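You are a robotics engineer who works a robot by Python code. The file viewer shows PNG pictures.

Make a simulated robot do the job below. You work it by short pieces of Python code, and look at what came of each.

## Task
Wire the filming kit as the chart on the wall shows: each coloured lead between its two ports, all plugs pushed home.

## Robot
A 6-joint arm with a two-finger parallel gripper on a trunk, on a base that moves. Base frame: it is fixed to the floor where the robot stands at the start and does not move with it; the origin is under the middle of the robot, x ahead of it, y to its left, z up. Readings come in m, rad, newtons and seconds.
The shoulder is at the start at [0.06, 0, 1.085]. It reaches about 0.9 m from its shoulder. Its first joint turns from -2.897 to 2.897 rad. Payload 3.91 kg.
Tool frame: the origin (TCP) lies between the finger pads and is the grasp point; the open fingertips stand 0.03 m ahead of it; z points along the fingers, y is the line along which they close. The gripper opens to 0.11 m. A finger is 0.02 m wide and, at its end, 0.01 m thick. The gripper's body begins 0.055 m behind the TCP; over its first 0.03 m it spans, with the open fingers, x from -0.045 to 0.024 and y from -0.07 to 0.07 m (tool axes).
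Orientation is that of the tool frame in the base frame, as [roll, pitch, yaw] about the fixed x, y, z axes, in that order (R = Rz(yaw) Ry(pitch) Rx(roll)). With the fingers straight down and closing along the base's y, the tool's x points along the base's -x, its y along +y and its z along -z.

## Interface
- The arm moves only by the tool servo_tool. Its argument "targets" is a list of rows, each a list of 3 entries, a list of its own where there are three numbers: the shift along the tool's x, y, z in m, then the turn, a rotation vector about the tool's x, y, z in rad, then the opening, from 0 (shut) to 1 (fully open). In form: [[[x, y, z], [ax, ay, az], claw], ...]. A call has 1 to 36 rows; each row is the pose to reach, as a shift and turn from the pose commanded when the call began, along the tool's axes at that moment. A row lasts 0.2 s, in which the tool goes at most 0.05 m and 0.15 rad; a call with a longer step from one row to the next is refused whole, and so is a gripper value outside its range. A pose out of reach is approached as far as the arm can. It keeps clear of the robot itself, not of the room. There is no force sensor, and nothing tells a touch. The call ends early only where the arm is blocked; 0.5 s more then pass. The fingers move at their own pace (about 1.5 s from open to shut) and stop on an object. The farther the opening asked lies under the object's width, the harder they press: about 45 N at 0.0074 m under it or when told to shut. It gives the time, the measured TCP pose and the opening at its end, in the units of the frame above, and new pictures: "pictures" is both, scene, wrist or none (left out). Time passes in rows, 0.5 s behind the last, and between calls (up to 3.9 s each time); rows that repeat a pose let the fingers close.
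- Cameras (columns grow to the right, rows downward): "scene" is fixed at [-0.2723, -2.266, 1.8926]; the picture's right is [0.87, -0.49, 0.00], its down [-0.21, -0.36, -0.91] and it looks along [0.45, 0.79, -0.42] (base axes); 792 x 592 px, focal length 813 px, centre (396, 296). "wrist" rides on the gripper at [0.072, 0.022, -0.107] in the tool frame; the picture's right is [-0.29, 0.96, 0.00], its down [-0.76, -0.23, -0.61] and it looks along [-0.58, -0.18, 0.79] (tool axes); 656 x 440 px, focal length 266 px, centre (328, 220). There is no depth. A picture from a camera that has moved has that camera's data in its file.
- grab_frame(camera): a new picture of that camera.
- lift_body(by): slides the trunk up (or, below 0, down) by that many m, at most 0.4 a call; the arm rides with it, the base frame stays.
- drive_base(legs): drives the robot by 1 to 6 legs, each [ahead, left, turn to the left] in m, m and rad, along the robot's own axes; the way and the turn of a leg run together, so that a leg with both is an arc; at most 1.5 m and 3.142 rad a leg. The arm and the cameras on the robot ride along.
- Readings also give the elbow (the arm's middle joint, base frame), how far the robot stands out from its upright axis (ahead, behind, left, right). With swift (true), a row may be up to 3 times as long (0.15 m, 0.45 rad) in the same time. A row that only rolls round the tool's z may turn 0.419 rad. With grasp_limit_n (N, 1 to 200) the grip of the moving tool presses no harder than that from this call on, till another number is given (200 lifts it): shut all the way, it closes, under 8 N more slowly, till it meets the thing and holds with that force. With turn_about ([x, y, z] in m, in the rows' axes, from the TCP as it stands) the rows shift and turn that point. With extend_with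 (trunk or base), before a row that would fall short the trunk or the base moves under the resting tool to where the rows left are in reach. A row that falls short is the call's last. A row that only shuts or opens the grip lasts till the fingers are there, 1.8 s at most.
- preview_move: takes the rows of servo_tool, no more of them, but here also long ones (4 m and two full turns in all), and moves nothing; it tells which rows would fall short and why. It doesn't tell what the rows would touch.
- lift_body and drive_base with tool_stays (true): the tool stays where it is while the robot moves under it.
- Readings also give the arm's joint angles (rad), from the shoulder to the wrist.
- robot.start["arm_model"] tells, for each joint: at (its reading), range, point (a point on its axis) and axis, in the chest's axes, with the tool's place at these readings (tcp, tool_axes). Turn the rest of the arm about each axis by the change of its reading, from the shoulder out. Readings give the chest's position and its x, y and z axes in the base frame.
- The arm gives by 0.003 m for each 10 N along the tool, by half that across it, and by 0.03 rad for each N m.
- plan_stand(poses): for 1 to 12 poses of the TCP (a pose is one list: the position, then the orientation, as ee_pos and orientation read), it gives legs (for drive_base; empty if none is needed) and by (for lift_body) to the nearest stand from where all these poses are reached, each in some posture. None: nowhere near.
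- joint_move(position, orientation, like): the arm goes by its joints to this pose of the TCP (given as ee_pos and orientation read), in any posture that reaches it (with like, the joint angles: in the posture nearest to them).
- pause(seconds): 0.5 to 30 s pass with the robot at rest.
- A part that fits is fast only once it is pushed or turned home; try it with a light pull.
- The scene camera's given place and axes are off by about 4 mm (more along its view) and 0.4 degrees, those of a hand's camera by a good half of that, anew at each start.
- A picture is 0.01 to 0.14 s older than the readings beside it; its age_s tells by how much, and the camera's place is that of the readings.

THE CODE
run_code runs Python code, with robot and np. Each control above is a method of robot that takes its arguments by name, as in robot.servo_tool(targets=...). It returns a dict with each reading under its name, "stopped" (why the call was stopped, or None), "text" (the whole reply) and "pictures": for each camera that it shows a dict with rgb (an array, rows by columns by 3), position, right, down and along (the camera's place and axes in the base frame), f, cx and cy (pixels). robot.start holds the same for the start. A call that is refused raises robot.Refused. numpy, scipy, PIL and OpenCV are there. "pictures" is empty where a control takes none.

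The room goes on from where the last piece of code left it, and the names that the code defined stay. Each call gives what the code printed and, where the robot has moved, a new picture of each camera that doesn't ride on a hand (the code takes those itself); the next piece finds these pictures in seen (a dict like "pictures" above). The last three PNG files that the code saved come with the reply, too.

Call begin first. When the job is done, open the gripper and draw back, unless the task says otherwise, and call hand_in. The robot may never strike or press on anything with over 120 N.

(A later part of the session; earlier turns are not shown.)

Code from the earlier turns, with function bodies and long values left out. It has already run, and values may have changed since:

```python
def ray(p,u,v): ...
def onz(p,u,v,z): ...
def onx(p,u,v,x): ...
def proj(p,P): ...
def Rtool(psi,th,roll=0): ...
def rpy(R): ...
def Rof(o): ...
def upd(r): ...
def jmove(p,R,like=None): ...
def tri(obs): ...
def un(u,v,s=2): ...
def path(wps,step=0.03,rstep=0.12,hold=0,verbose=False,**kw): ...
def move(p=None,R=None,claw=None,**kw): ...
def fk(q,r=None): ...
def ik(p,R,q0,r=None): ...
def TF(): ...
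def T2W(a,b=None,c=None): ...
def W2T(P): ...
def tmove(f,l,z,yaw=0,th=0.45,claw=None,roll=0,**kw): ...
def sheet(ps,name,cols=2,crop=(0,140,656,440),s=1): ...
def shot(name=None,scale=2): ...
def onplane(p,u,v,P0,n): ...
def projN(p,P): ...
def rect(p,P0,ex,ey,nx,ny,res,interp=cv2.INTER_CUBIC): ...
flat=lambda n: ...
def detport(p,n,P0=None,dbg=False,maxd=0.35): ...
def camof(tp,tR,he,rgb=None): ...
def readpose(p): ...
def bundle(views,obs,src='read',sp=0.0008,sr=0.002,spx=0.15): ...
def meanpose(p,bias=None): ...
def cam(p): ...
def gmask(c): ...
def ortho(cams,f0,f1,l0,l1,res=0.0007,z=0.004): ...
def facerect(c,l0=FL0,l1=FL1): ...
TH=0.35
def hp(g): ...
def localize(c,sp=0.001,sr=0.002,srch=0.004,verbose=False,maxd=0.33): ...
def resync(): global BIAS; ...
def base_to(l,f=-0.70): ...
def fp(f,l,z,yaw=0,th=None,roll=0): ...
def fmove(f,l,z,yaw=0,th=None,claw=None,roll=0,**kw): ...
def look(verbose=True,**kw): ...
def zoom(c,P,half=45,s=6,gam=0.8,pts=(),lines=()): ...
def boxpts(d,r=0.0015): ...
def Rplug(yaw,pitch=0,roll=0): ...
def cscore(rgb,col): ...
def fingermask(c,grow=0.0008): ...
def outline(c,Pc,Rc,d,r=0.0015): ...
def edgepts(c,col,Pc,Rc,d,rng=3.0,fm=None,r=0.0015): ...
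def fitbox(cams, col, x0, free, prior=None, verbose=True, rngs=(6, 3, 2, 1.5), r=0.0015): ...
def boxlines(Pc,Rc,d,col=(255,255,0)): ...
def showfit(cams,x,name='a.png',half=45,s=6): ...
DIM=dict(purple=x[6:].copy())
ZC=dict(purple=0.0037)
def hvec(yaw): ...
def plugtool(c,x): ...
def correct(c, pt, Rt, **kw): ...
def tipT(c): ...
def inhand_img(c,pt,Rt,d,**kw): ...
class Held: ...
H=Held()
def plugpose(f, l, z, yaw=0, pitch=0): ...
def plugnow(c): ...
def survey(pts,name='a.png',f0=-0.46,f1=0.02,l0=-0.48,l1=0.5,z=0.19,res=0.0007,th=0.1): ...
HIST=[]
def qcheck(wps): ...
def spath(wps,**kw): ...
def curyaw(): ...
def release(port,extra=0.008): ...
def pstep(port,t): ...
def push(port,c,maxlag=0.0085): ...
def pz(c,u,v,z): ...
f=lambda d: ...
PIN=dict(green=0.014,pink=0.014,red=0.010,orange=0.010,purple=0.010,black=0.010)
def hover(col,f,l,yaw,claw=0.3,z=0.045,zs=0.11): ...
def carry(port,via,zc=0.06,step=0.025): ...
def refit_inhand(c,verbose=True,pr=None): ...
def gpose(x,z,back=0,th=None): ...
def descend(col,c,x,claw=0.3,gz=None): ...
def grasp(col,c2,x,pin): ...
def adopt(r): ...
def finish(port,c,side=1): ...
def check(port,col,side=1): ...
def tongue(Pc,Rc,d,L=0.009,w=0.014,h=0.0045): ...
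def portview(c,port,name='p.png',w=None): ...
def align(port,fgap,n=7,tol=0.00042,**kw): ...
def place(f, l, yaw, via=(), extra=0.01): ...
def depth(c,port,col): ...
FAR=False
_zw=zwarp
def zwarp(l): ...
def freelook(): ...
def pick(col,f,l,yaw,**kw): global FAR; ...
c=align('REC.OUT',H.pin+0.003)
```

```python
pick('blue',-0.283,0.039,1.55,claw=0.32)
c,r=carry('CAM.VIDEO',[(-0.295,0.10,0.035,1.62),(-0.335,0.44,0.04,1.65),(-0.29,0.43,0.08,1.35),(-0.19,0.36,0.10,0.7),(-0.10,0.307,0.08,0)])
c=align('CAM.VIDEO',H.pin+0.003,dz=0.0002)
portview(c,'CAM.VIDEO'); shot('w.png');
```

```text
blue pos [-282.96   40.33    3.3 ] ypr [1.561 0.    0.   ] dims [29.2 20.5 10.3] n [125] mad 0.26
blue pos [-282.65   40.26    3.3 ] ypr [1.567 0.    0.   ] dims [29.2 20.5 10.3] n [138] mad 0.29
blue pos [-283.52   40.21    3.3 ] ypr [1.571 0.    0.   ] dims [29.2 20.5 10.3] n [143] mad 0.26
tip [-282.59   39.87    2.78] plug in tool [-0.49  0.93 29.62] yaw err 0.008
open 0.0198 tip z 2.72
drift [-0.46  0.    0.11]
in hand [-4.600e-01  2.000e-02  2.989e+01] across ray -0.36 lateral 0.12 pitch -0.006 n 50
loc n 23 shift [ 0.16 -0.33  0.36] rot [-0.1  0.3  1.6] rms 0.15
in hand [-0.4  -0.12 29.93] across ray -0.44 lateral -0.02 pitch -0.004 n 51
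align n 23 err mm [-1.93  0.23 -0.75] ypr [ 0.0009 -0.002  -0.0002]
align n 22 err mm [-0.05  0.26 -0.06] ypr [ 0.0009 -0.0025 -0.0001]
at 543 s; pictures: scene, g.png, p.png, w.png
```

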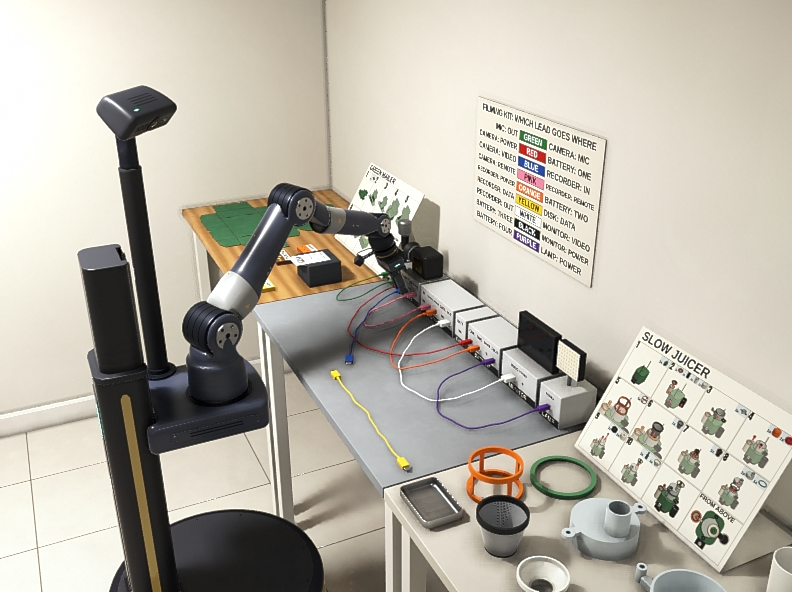

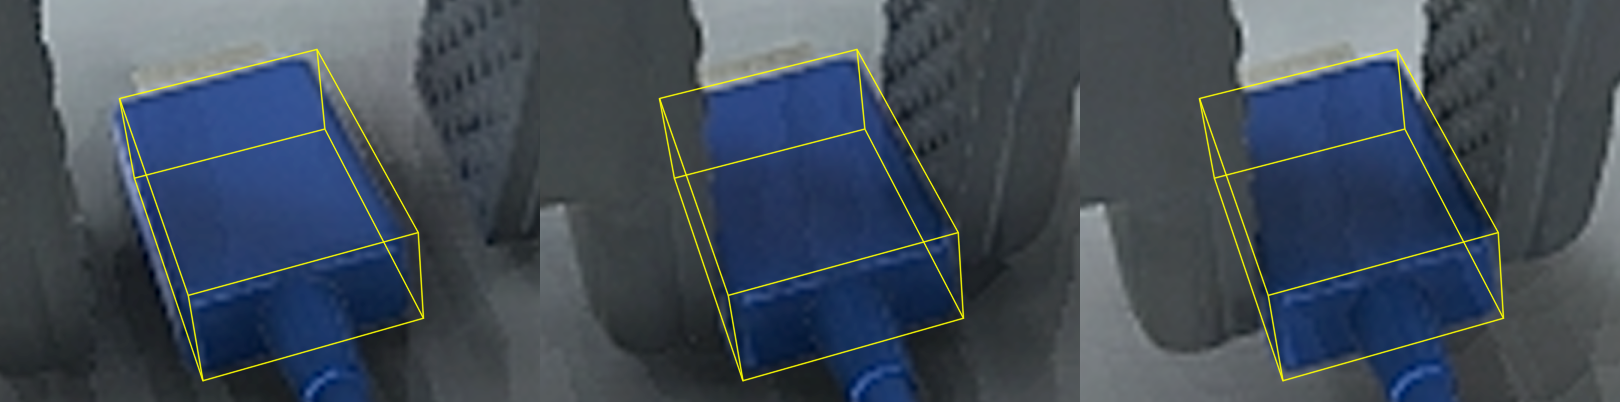

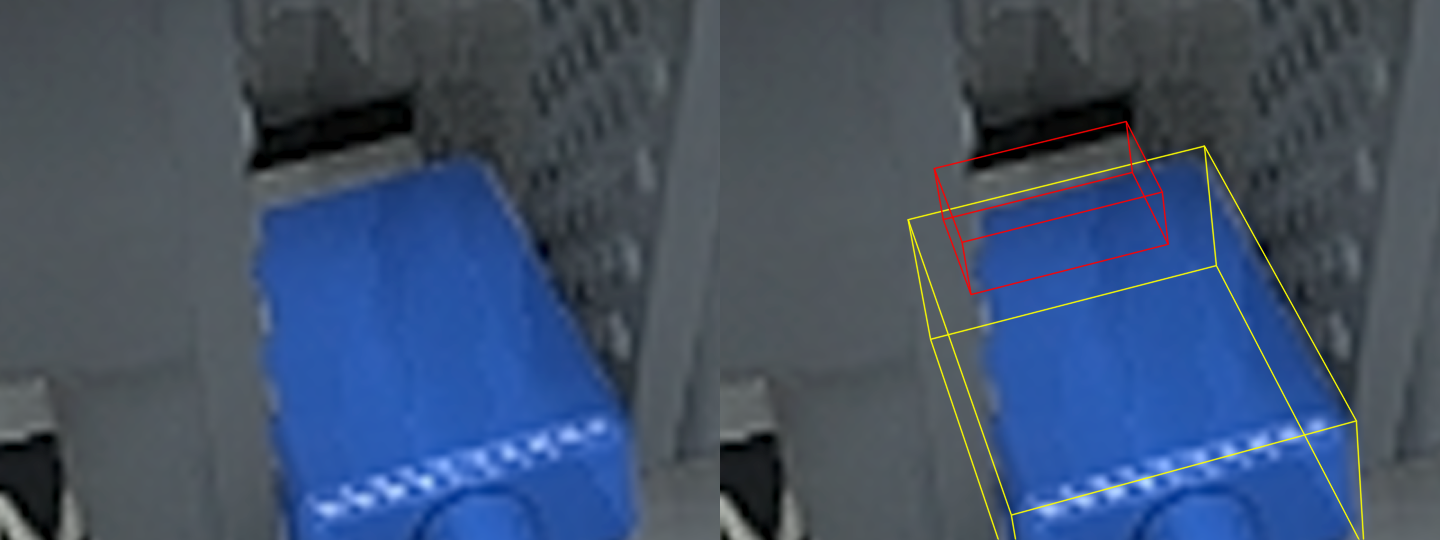

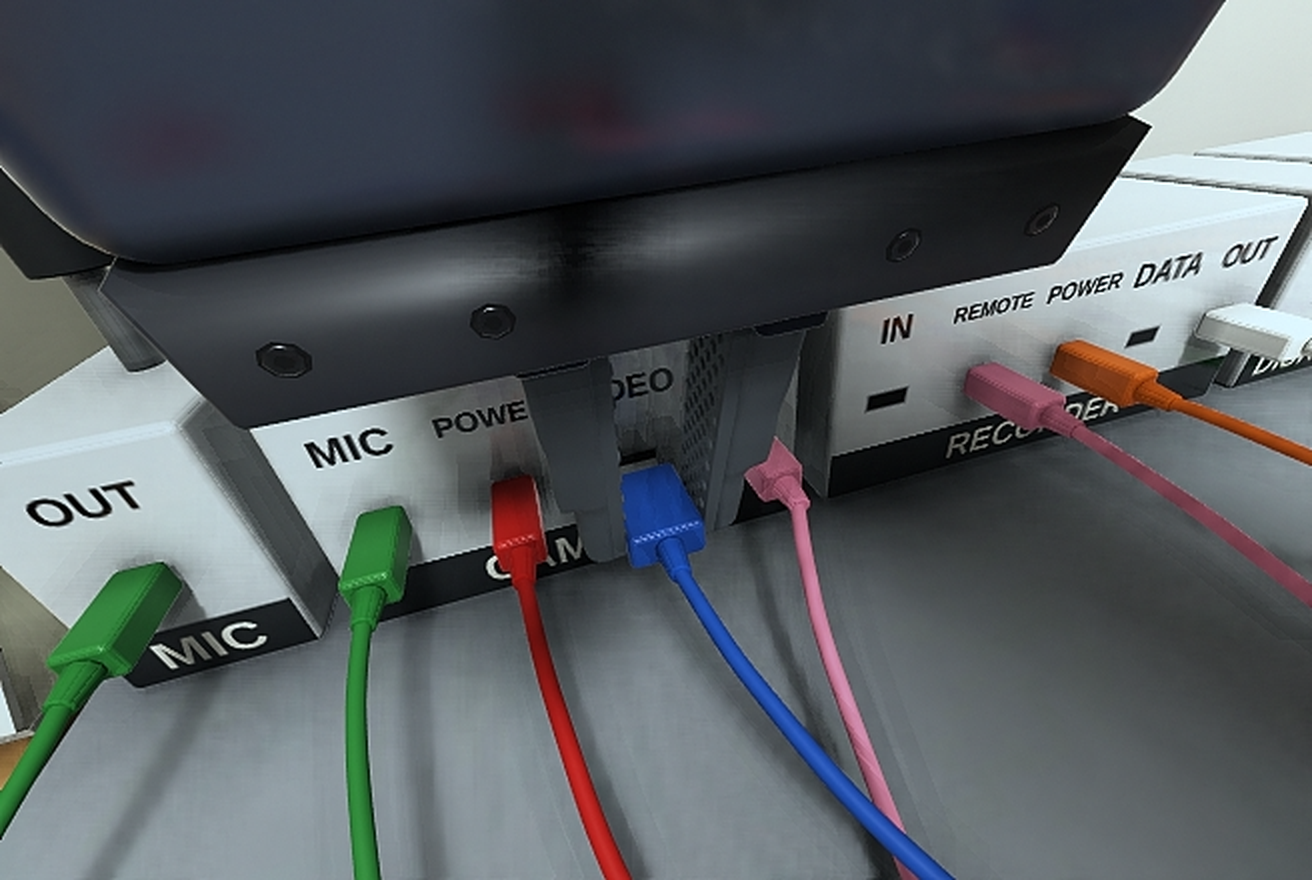

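```python
if finish('CAM.VIDEO',c,side=-1): cs=survey([(-0.2,0.25),(-0.32,0.08)])
```

```text
cmd -8.0 front -8.91  l 0.19 z 0.65 [ 0.0013 -0.0027  0.0004] 22
 cmd -5.5 front -7.62  l 0.20 z 0.73 [ 0.0011  0.0006 -0.0005] 22
 cmd -3.0 front -6.23  l 0.02 z 0.75 [-0.0004  0.0033 -0.0021] 23
 cmd -0.5 front -5.25  l 0.00 z 0.80 [ 0.0008  0.0067 -0.0023] 23
 cmd 3.5 front -0.88  l -0.01 z 0.75 [-0.0001  0.008  -0.0032] 21
 cmd 5.0 front -0.87  l -0.01 z 0.76 [ 0.0005  0.0081 -0.0029] 21
in hand [-0.38 -0.12 29.94] across ray -0.46 lateral -0.02 pitch -0.005 n 51
seated True
CAM.VIDEO blue centre at -14.78 mm from the face n 90
at 554 s; pictures: scene, p.png, c.png, a.png
```

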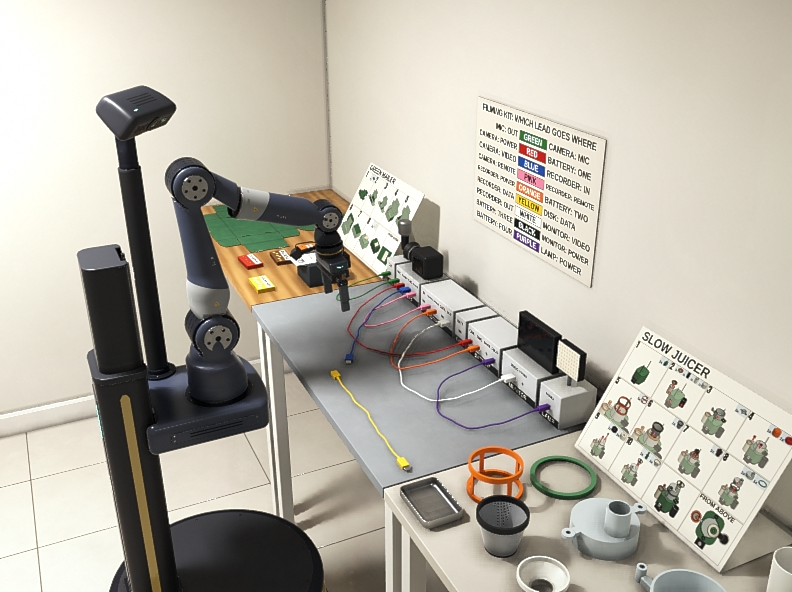

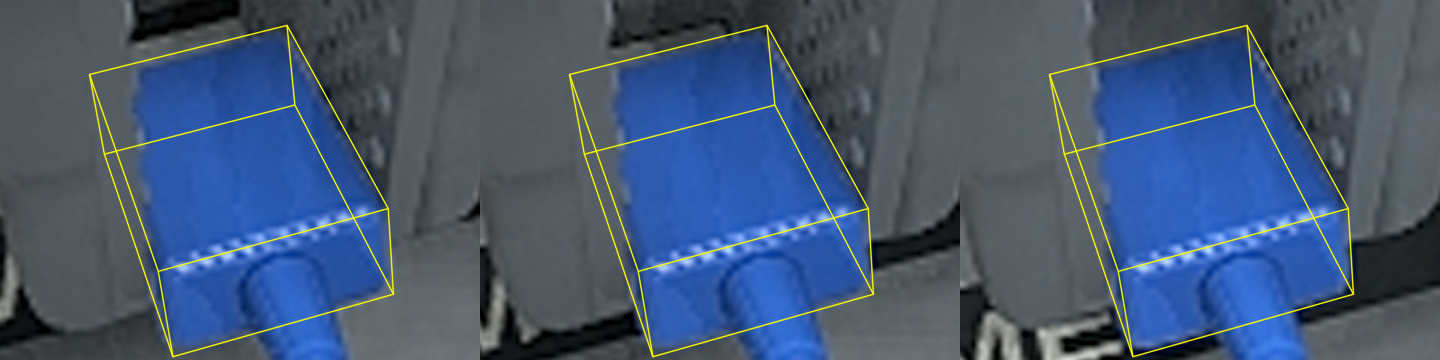

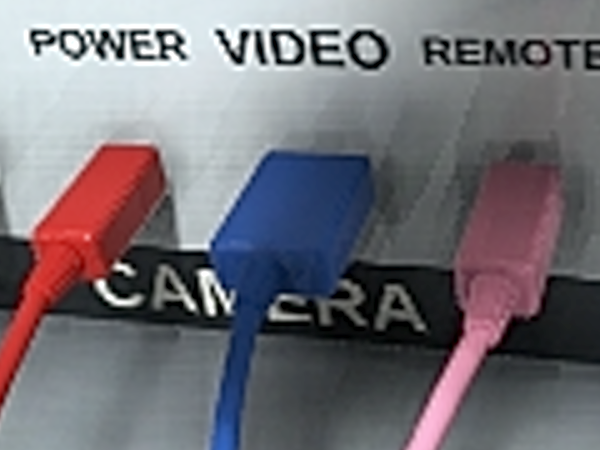

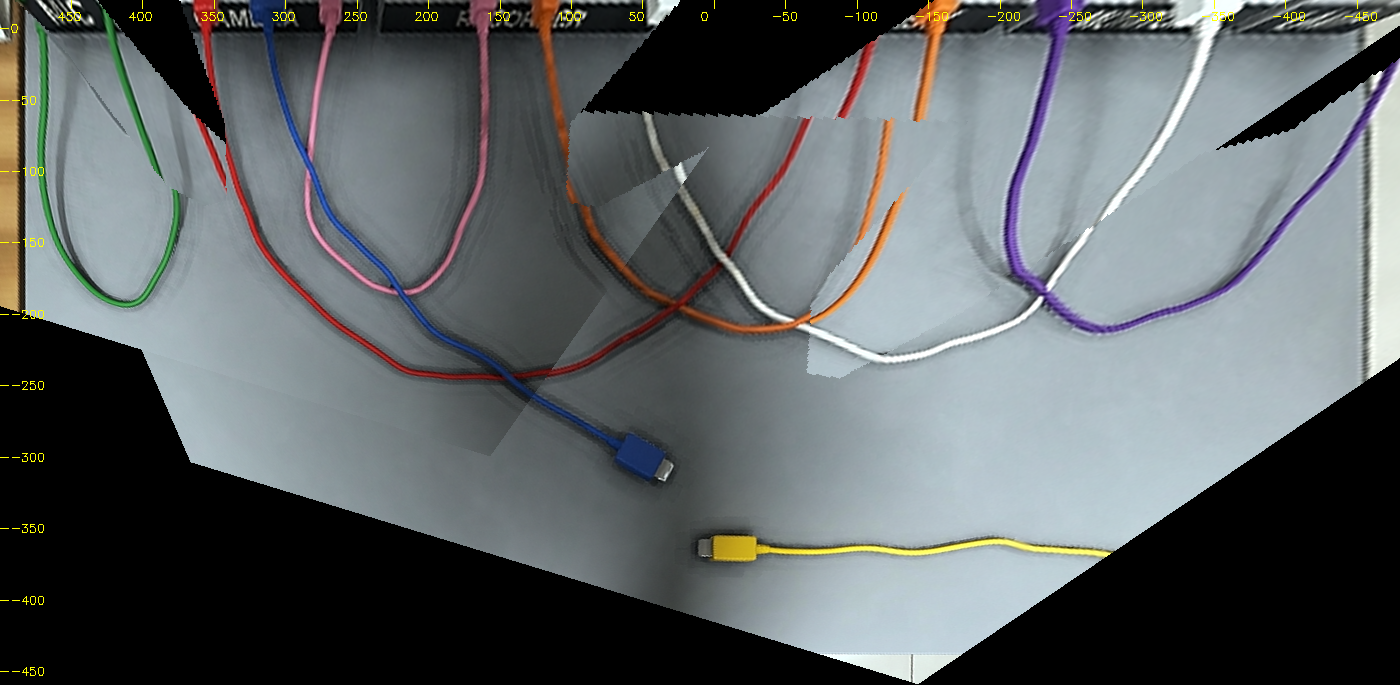

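```python
def zwarp(l): return -0.0007 if FAR else _zw(l)
pick('blue',-0.300,0.052,-2.045,claw=0.32)
c,r=carry('REC.IN',[(-0.275,0.065,0.06,-1.8),(-0.18,0.11,0.10,-0.9),(-0.10,0.214,0.085,0)])
c=align('REC.IN',H.pin+0.003)
portview(c,'REC.IN'); shot('w.png');
```

```text
blue pos [-300.92   50.97    2.9 ] ypr [-2.085  0.     0.   ] dims [29.2 20.5 10.3] n [124] mad 0.15
blue pos [-300.74   51.84    2.9 ] ypr [-2.087  0.     0.   ] dims [29.2 20.5 10.3] n [139] mad 0.23
blue pos [-301.12   50.72    2.9 ] ypr [-2.078  0.     0.   ] dims [29.2 20.5 10.3] n [143] mad 0.26
tip [-300.4    51.96    3.08] plug in tool [-1.290e+00 -1.000e-02  3.066e+01] yaw err 0.01
open 0.02 tip z 3.41
drift [0.32 0.   0.24]
in hand [-0.87 -0.17 30.94] across ray -0.27 lateral -0.07 pitch -0.024 n 50
loc n 21 shift [-0.17 -0.29  0.76] rot [ 0.8 -2.9 -0.1] rms 0.15
in hand [-0.82 -0.13 30.97] across ray -0.32 lateral -0.03 pitch -0.022 n 52
align n 21 err mm [-2.09 -0.19 -0.33] ypr [-0.0041 -0.0036  0.0001]
align n 21 err mm [-0.84  0.19 -0.54] ypr [-0.0042 -0.0032  0.0001]
align n 20 err mm [0.07 0.49 0.29] ypr [-0.0042 -0.0027 -0.    ]
align n 20 err mm [ 0.19 -0.71  0.1 ] ypr [-0.0042 -0.0028  0.    ]
align n 20 err mm [ 0.12 -0.57 -0.16] ypr [-0.0043 -0.0025  0.0001]
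align n 21 err mm [-0.21  0.79 -0.1 ] ypr [-0.0042 -0.0031  0.0001]
align n 20 err mm [0.03 0.14 0.11] ypr [-0.0042 -0.0027  0.0001]
at 579 s; pictures: scene, g.png, p.png, w.png
```

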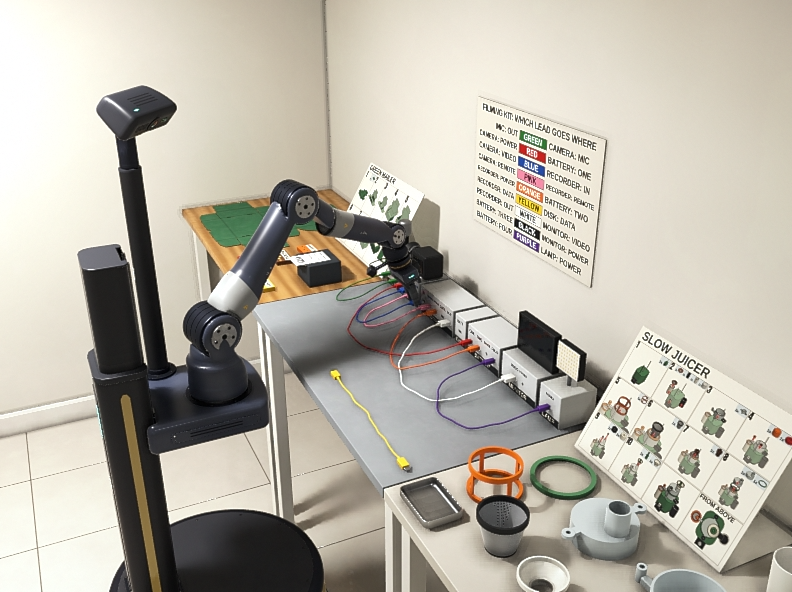

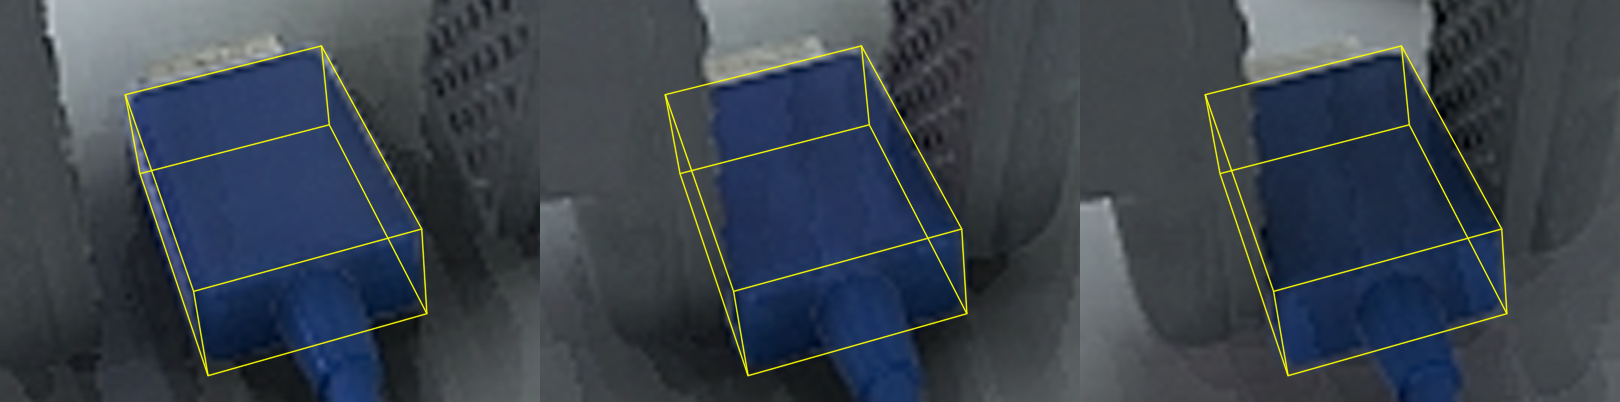

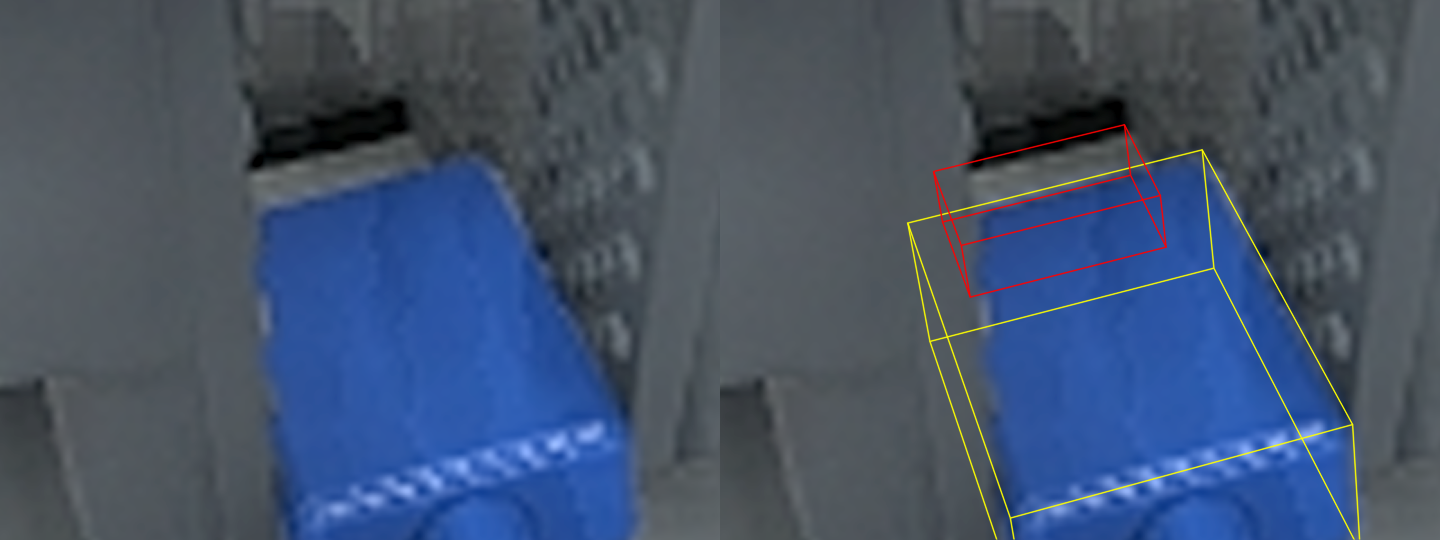

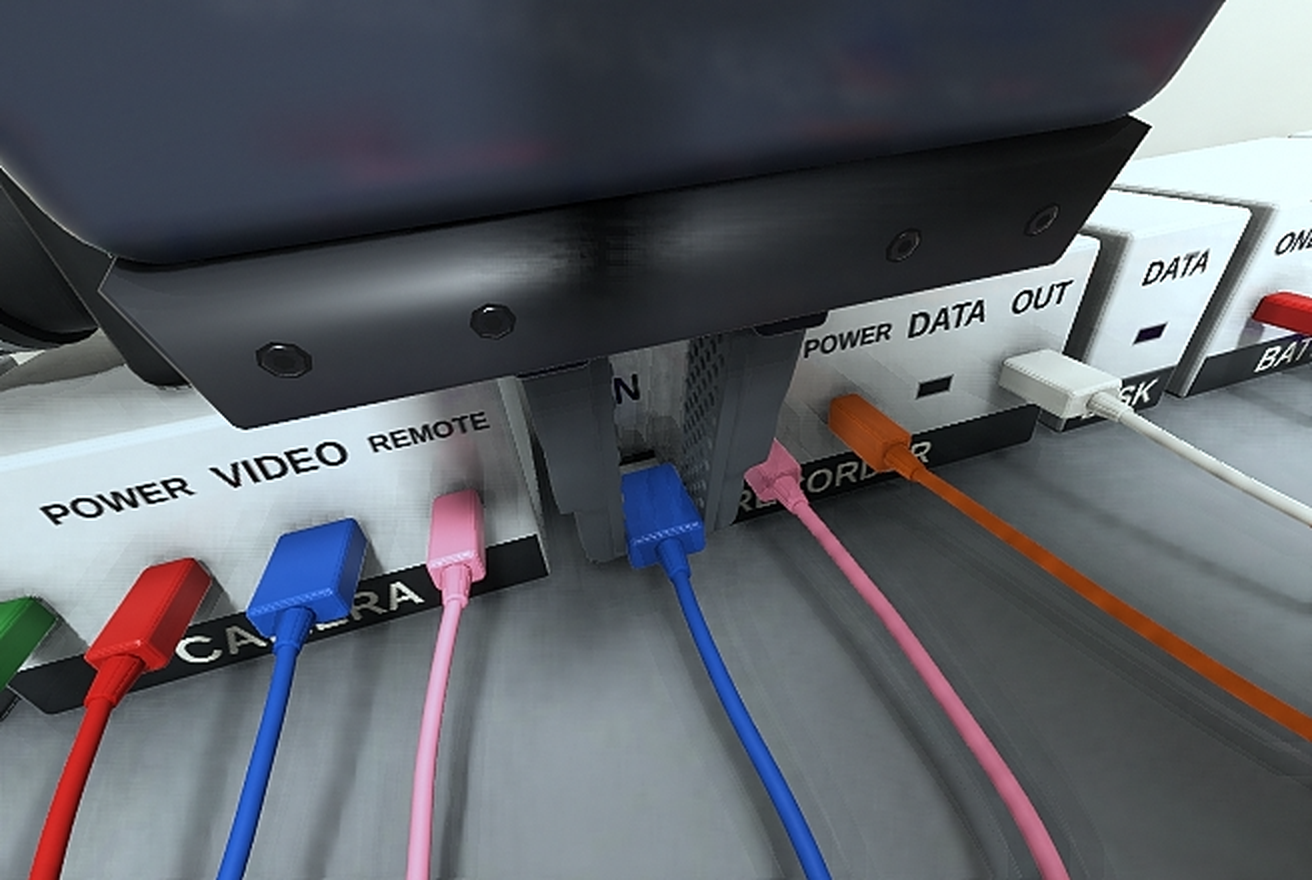

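```python
if finish('REC.IN',c,side=1):
    FAR=True; HIST.clear(); V=[]
    spath([(*fp(-0.15,0.15,0.13,0,0.3),0.7),(*fp(-0.33,0.02,0.12,0.3,0.1),0.7),(*fp(-0.365,-0.005,0.05,0.5,0.15),0.7)],step=0.035,hold=2); V.append(freelook())
    spath([(*fp(-0.365,-0.03,0.045,1.57,TH),0.4)],hold=2); V.append(freelook())
    x,E=fitbox(V,'yellow',[-0.364,-0.014,0.003,1.56,0,0,0.0292,0.0175,0.0103],[0,1,3,6,7,8])
    showfit(V,x); FAR=False
```

```text
cmd -8.0 front -8.44  l -0.25 z -0.33 [-0.0038 -0.0009  0.0001] 20
 cmd -5.5 front -6.62  l 0.01 z -0.27 [-0.005   0.0037 -0.0008] 20
 cmd -3.0 front -5.26  l 0.03 z -0.24 [0.0018 0.0062 0.0009] 20
 cmd -0.5 front -4.44  l 0.08 z -0.22 [0.0026 0.0085 0.0006] 20
 cmd 3.5 front 0.07  l 0.17 z -0.25 [0.003  0.0088 0.0008] 21
 cmd 5.0 front 0.11  l 0.16 z -0.24 [0.0043 0.0113 0.0004] 21
in hand [-0.81 -0.16 30.98] across ray -0.34 lateral -0.06 pitch -0.022 n 52
seated True
REC.IN blue centre at -14.88 mm from the face n 92
yellow pos [-364.27  -13.27    3.  ] ypr [1.556 0.    0.   ] dims [29.4  16.54 10.99] n [125, 112] mad 0.24
at 594 s; pictures: scene, p.png, c.png, a.png
```

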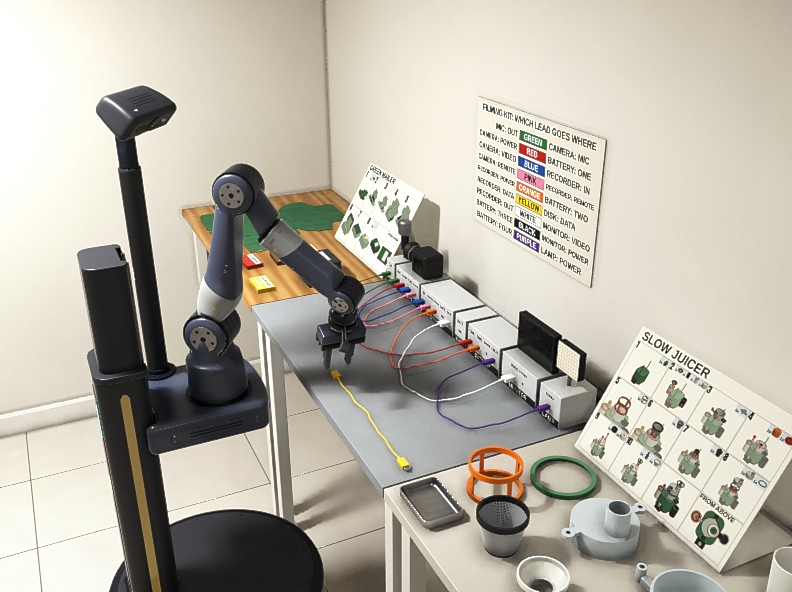

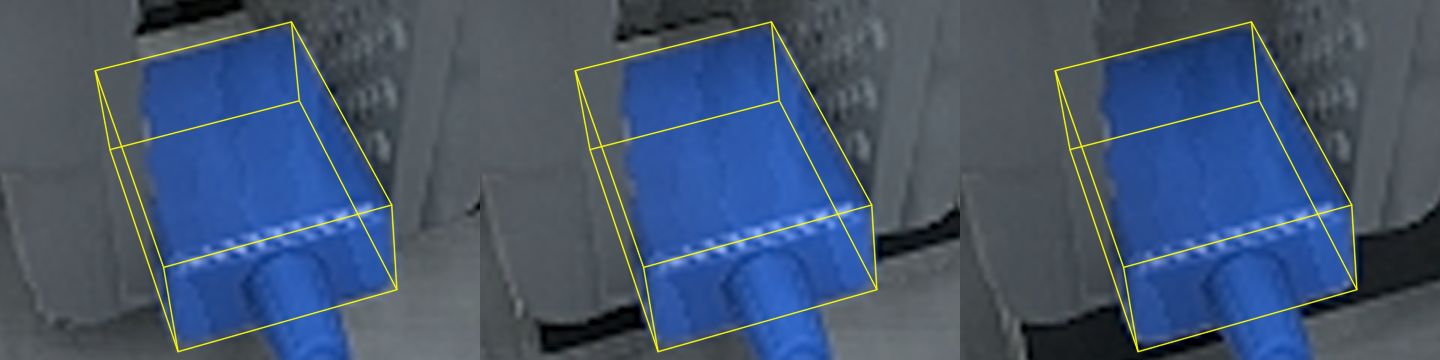

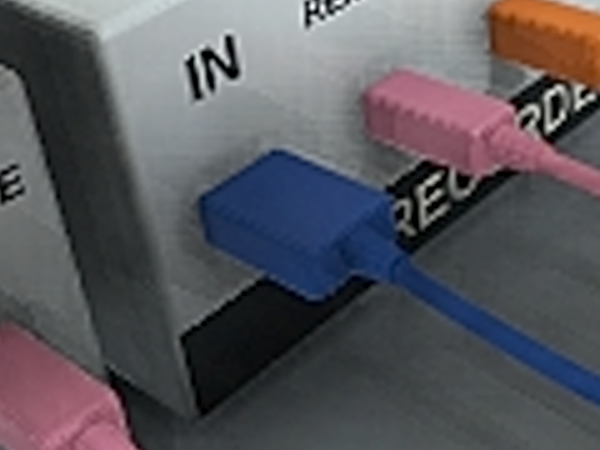

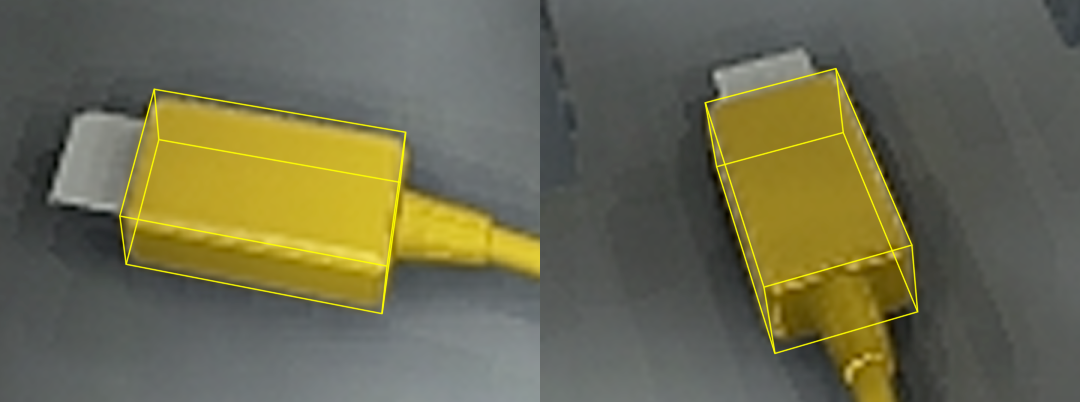

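```python
DIM['yellow']=np.array([0.0293,0.0165,0.0104]); ZC['yellow']=0.0038; PIN['yellow']=0.010
pick('yellow',-0.364,-0.0135,1.556,claw=0.28)
c,r=carry('REC.DATA',[(-0.36,0.05,0.035,1.57),(-0.355,0.28,0.04,1.55),(-0.30,0.26,0.08,1.3),(-0.20,0.16,0.11,0.7),(-0.11,0.10,0.09,0)],zc=0.065)
c=align('REC.DATA',H.pin+0.003)
portview(c,'REC.DATA',w=0.012); shot('w.png');
```

```text
yellow pos [-364.03  -14.17    3.1 ] ypr [1.559 0.    0.   ] dims [29.3 16.5 10.4] n [114] mad 0.16
yellow pos [-364.17  -13.42    3.1 ] ypr [1.568 0.    0.   ] dims [29.3 16.5 10.4] n [126] mad 0.25
yellow pos [-364.23  -14.28    3.1 ] ypr [1.561 0.    0.   ] dims [29.3 16.5 10.4] n [131] mad 0.19
tip [-364.3   -13.62    1.7 ] plug in tool [ 0.14 -0.07 28.46] yaw err -0.01
open 0.0157 tip z 1.46
drift [-0.16  0.   -0.2 ]
in hand [-2.00e-02 -1.40e-01  2.83e+01] across ray 0.08 lateral -0.04 pitch -0.016 n 35
loc n 22 shift [-1.13 -0.84  0.25] rot [ 0.5 -1.8  0.5] rms 0.14
in hand [ 0.12 -0.1  28.39] across ray -0.09 lateral -0.00 pitch -0.009 n 35
align n 22 err mm [-3.39 -0.35 -0.39] ypr [-0.0017 -0.0031  0.0027]
align n 21 err mm [1.08 1.08 0.51] ypr [-0.0012 -0.0033  0.0028]
align n 23 err mm [ 0.16 -0.05 -0.41] ypr [-0.0014 -0.0034  0.0028]
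at 612 s; pictures: scene, g.png, p.png, w.png
```

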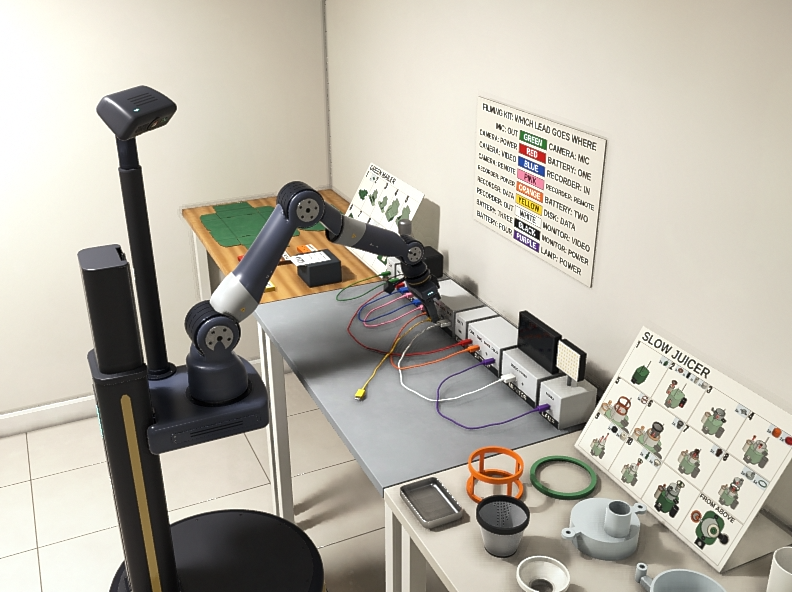

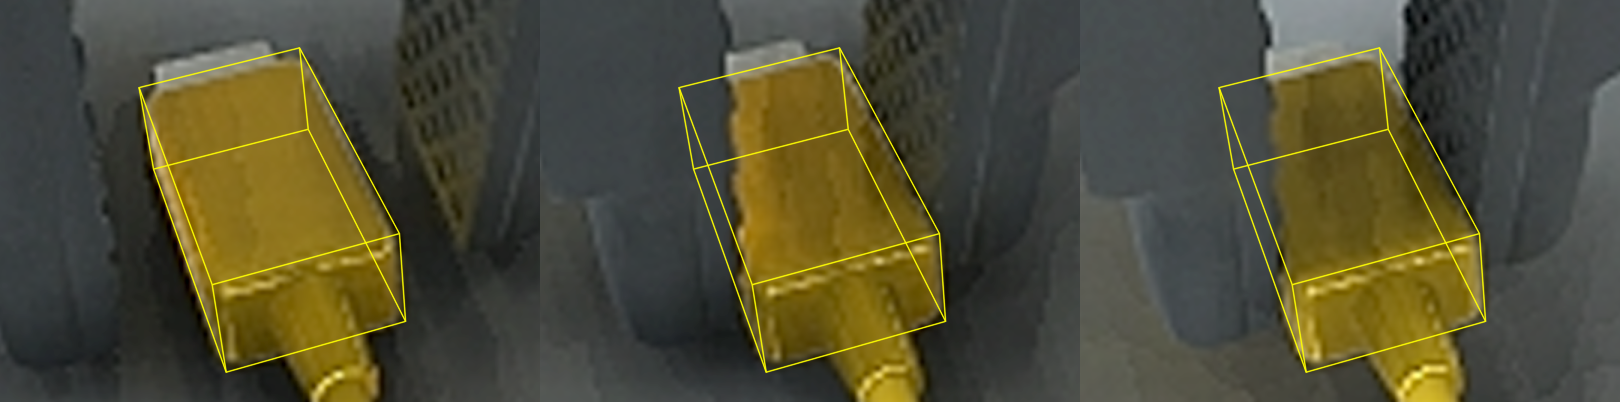

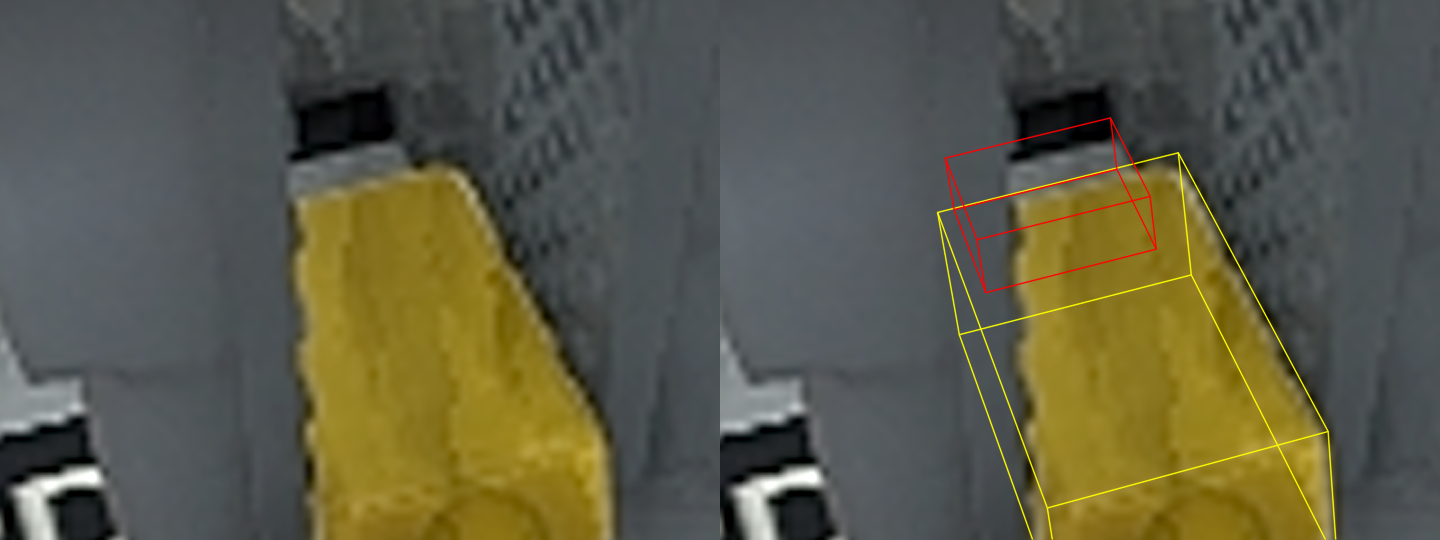

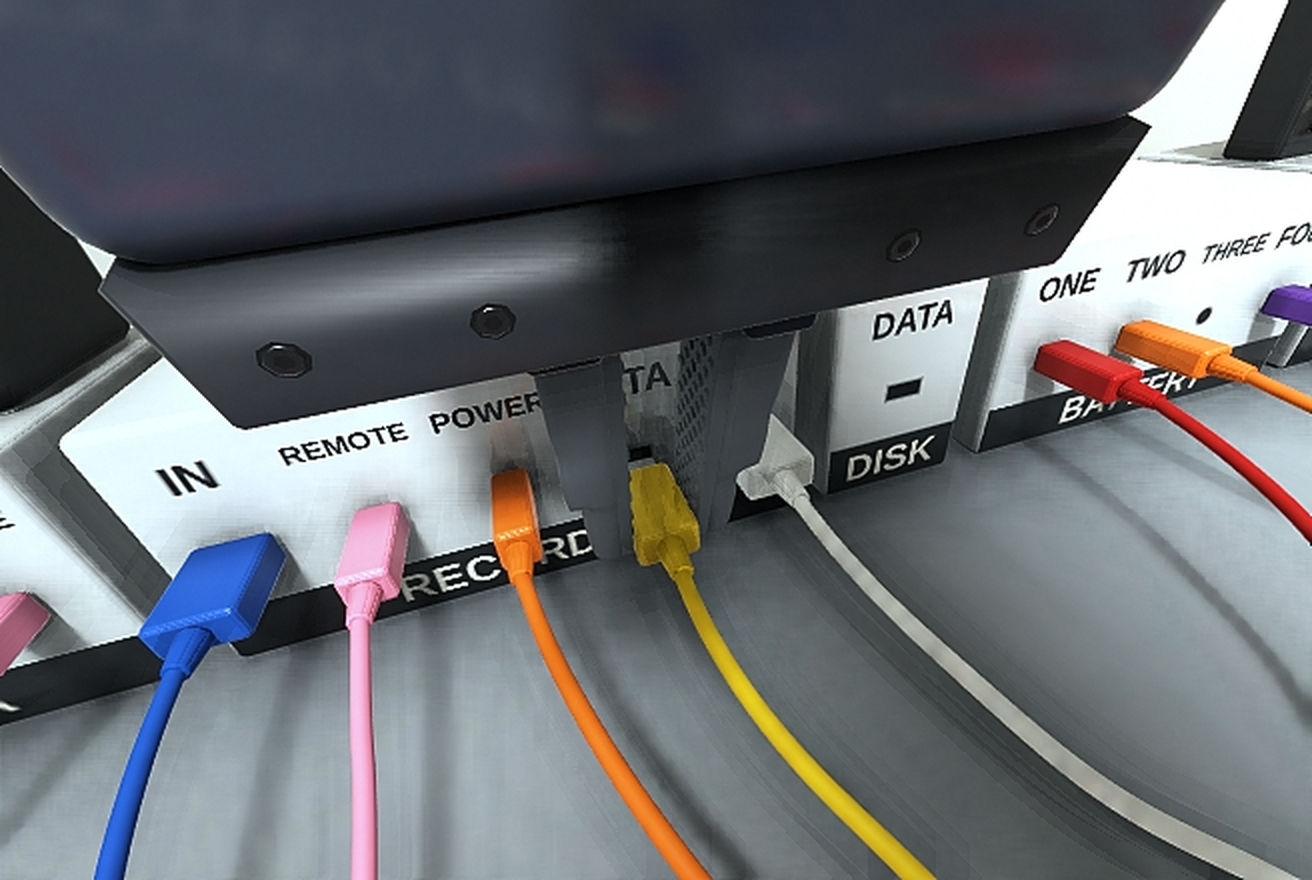

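```python
PIN['yellow']=0.009; H.pin=0.009
c=align('REC.DATA',H.pin+0.003,dz=0.0003)
if finish('REC.DATA',c,side=-1): cs=survey([(-0.2,0.02),(-0.33,-0.1)])
```

```text
align n 23 err mm [-0.84 -0.05 -0.71] ypr [-0.0014 -0.0034  0.0028]
align n 23 err mm [-0.12 -0.   -0.46] ypr [-0.0014 -0.0034  0.0027]
align n 23 err mm [-0.27 -0.49 -0.41] ypr [-0.0015 -0.0034  0.0028]
align n 21 err mm [-0.16  0.68  0.47] ypr [-0.0012 -0.0034  0.0028]
align n 23 err mm [ 0.25 -0.79 -0.02] ypr [-0.0015 -0.0033  0.0028]
align n 23 err mm [ 0.01 -0.14  0.31] ypr [-0.0013 -0.0036  0.0027]
 cmd -8.0 front -8.46  l 0.14 z 0.27 [-0.0017 -0.0026  0.0026] 23
 cmd -5.5 front -7.19  l 0.12 z 0.37 [-0.0006  0.0004  0.003 ] 23
 cmd -3.0 front -5.73  l -0.05 z 0.41 [-0.0017  0.0036  0.0026] 23
 cmd -0.5 front -4.99  l -0.04 z 0.38 [-0.0016  0.0032  0.0025] 23
 cmd 3.5 front -0.49  l -0.01 z 0.42 [-0.002   0.0062  0.0017] 22
 cmd 5.0 front -0.45  l -0.02 z 0.41 [-0.0003  0.0075  0.0028] 22
in hand [ 0.17 -0.03 28.43] across ray -0.16 lateral 0.07 pitch -0.011 n 35
seated True
REC.DATA yellow centre at -15.06 mm from the face n 82
at 630 s; pictures: scene, p.png, c.png, a.png
```

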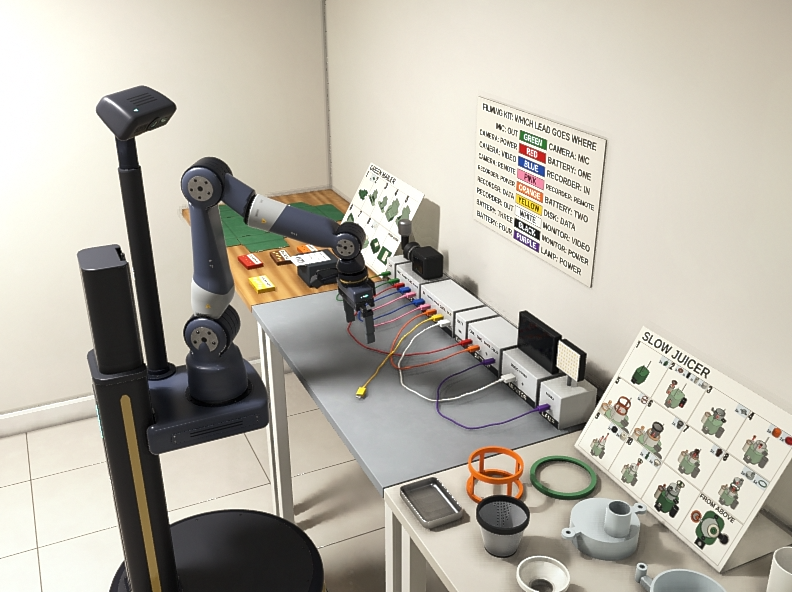

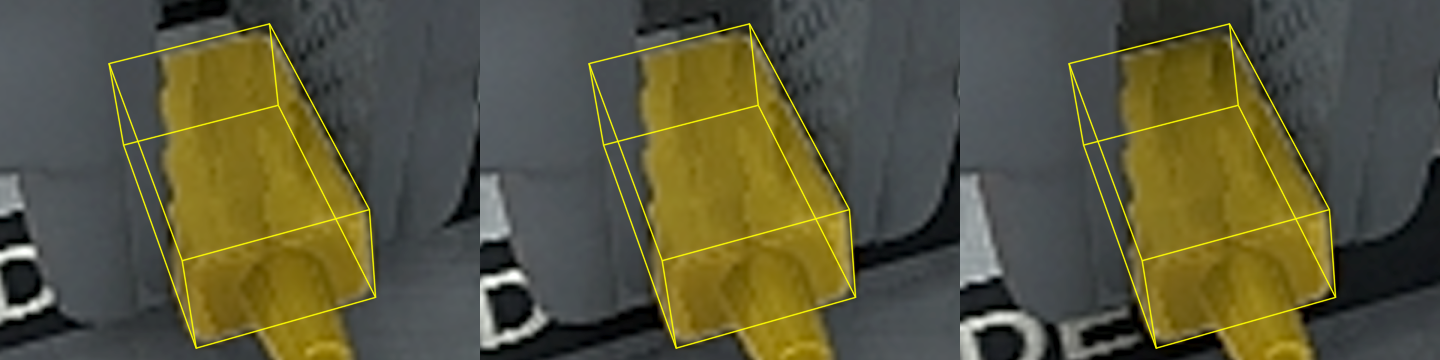

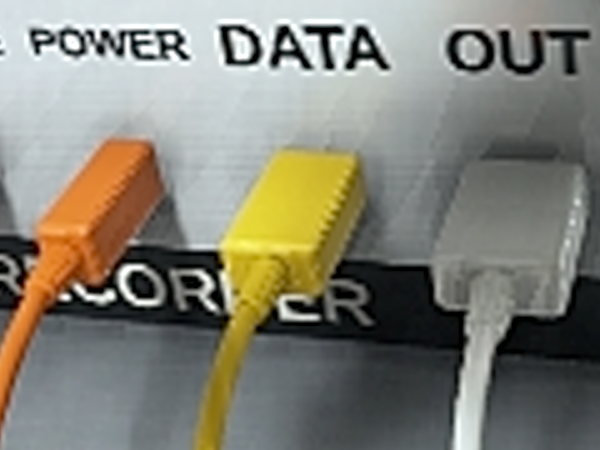

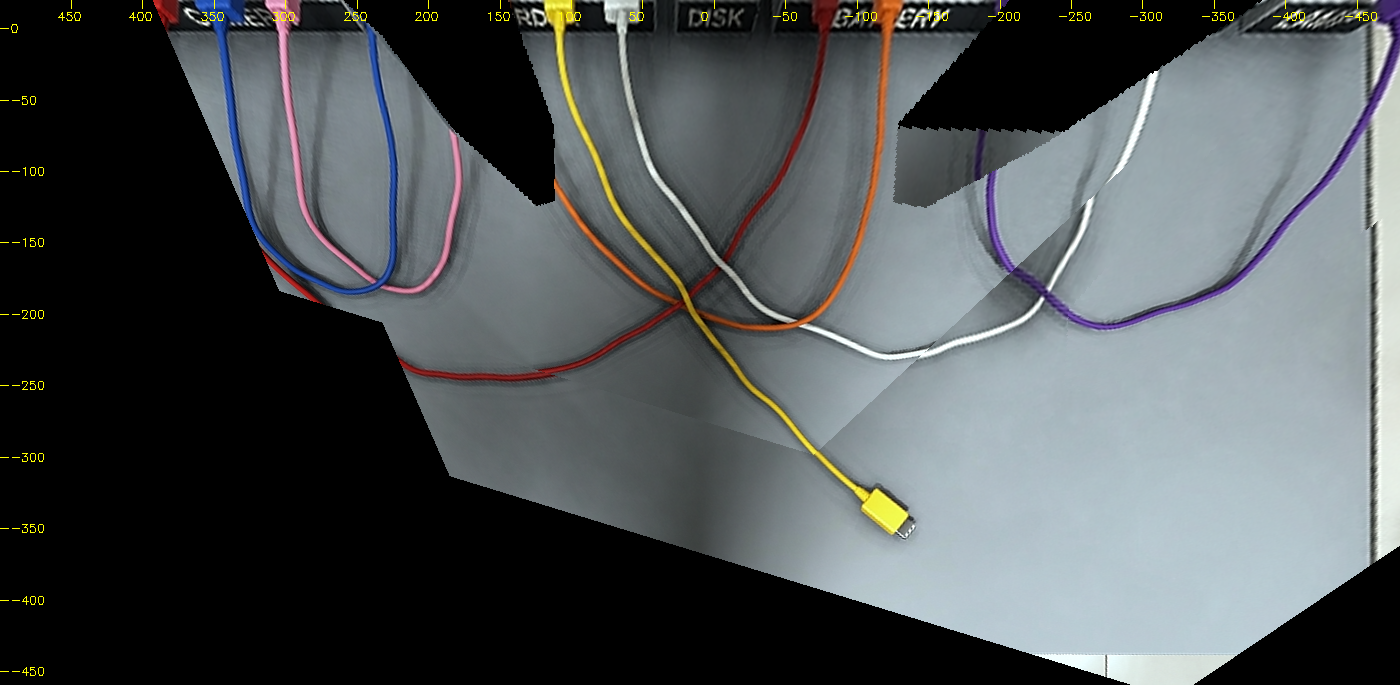

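```python
pick('yellow',-0.337,-0.119,-2.21,claw=0.28)
c,r=carry('DISK.DATA',[(-0.31,-0.11,0.06,-1.95),(-0.20,-0.09,0.10,-1.0),(-0.10,0.0,0.085,0)])
c=align('DISK.DATA',H.pin+0.003,dz=0.0002)
portview(c,'DISK.DATA',w=0.012); shot('w.png');
```

```text
yellow pos [-339.62 -119.2     3.1 ] ypr [-2.255  0.     0.   ] dims [29.3 16.5 10.4] n [111] mad 0.16
yellow pos [-339.   -118.58    3.1 ] ypr [-2.264  0.     0.   ] dims [29.3 16.5 10.4] n [128] mad 0.19
yellow pos [-339.26 -118.33    3.1 ] ypr [-2.249  0.     0.   ] dims [29.3 16.5 10.4] n [130] mad 0.33
tip [-338.56 -117.5     2.08] plug in tool [-1.370e+00 -1.000e-02  2.941e+01] yaw err 0.015
open 0.0158 tip z 1.62
drift [-0.17  0.   -0.42]
in hand [-1.79  0.03 28.95] across ray 0.38 lateral 0.13 pitch -0.005 n 29
loc n 20 shift [ 0.4  -0.35  0.83] rot [-0.2 -2.7  0.5] rms 0.16
in hand [-1.65 -0.04 29.04] across ray 0.20 lateral 0.06 pitch -0.010 n 30
align n 20 err mm [-2.62  0.1  -0.83] ypr [-0.0014 -0.0056 -0.0018]
align n 21 err mm [-0.61 -0.18 -0.07] ypr [-0.0014 -0.0051 -0.0018]
at 648 s; pictures: scene, g.png, p.png, w.png
```

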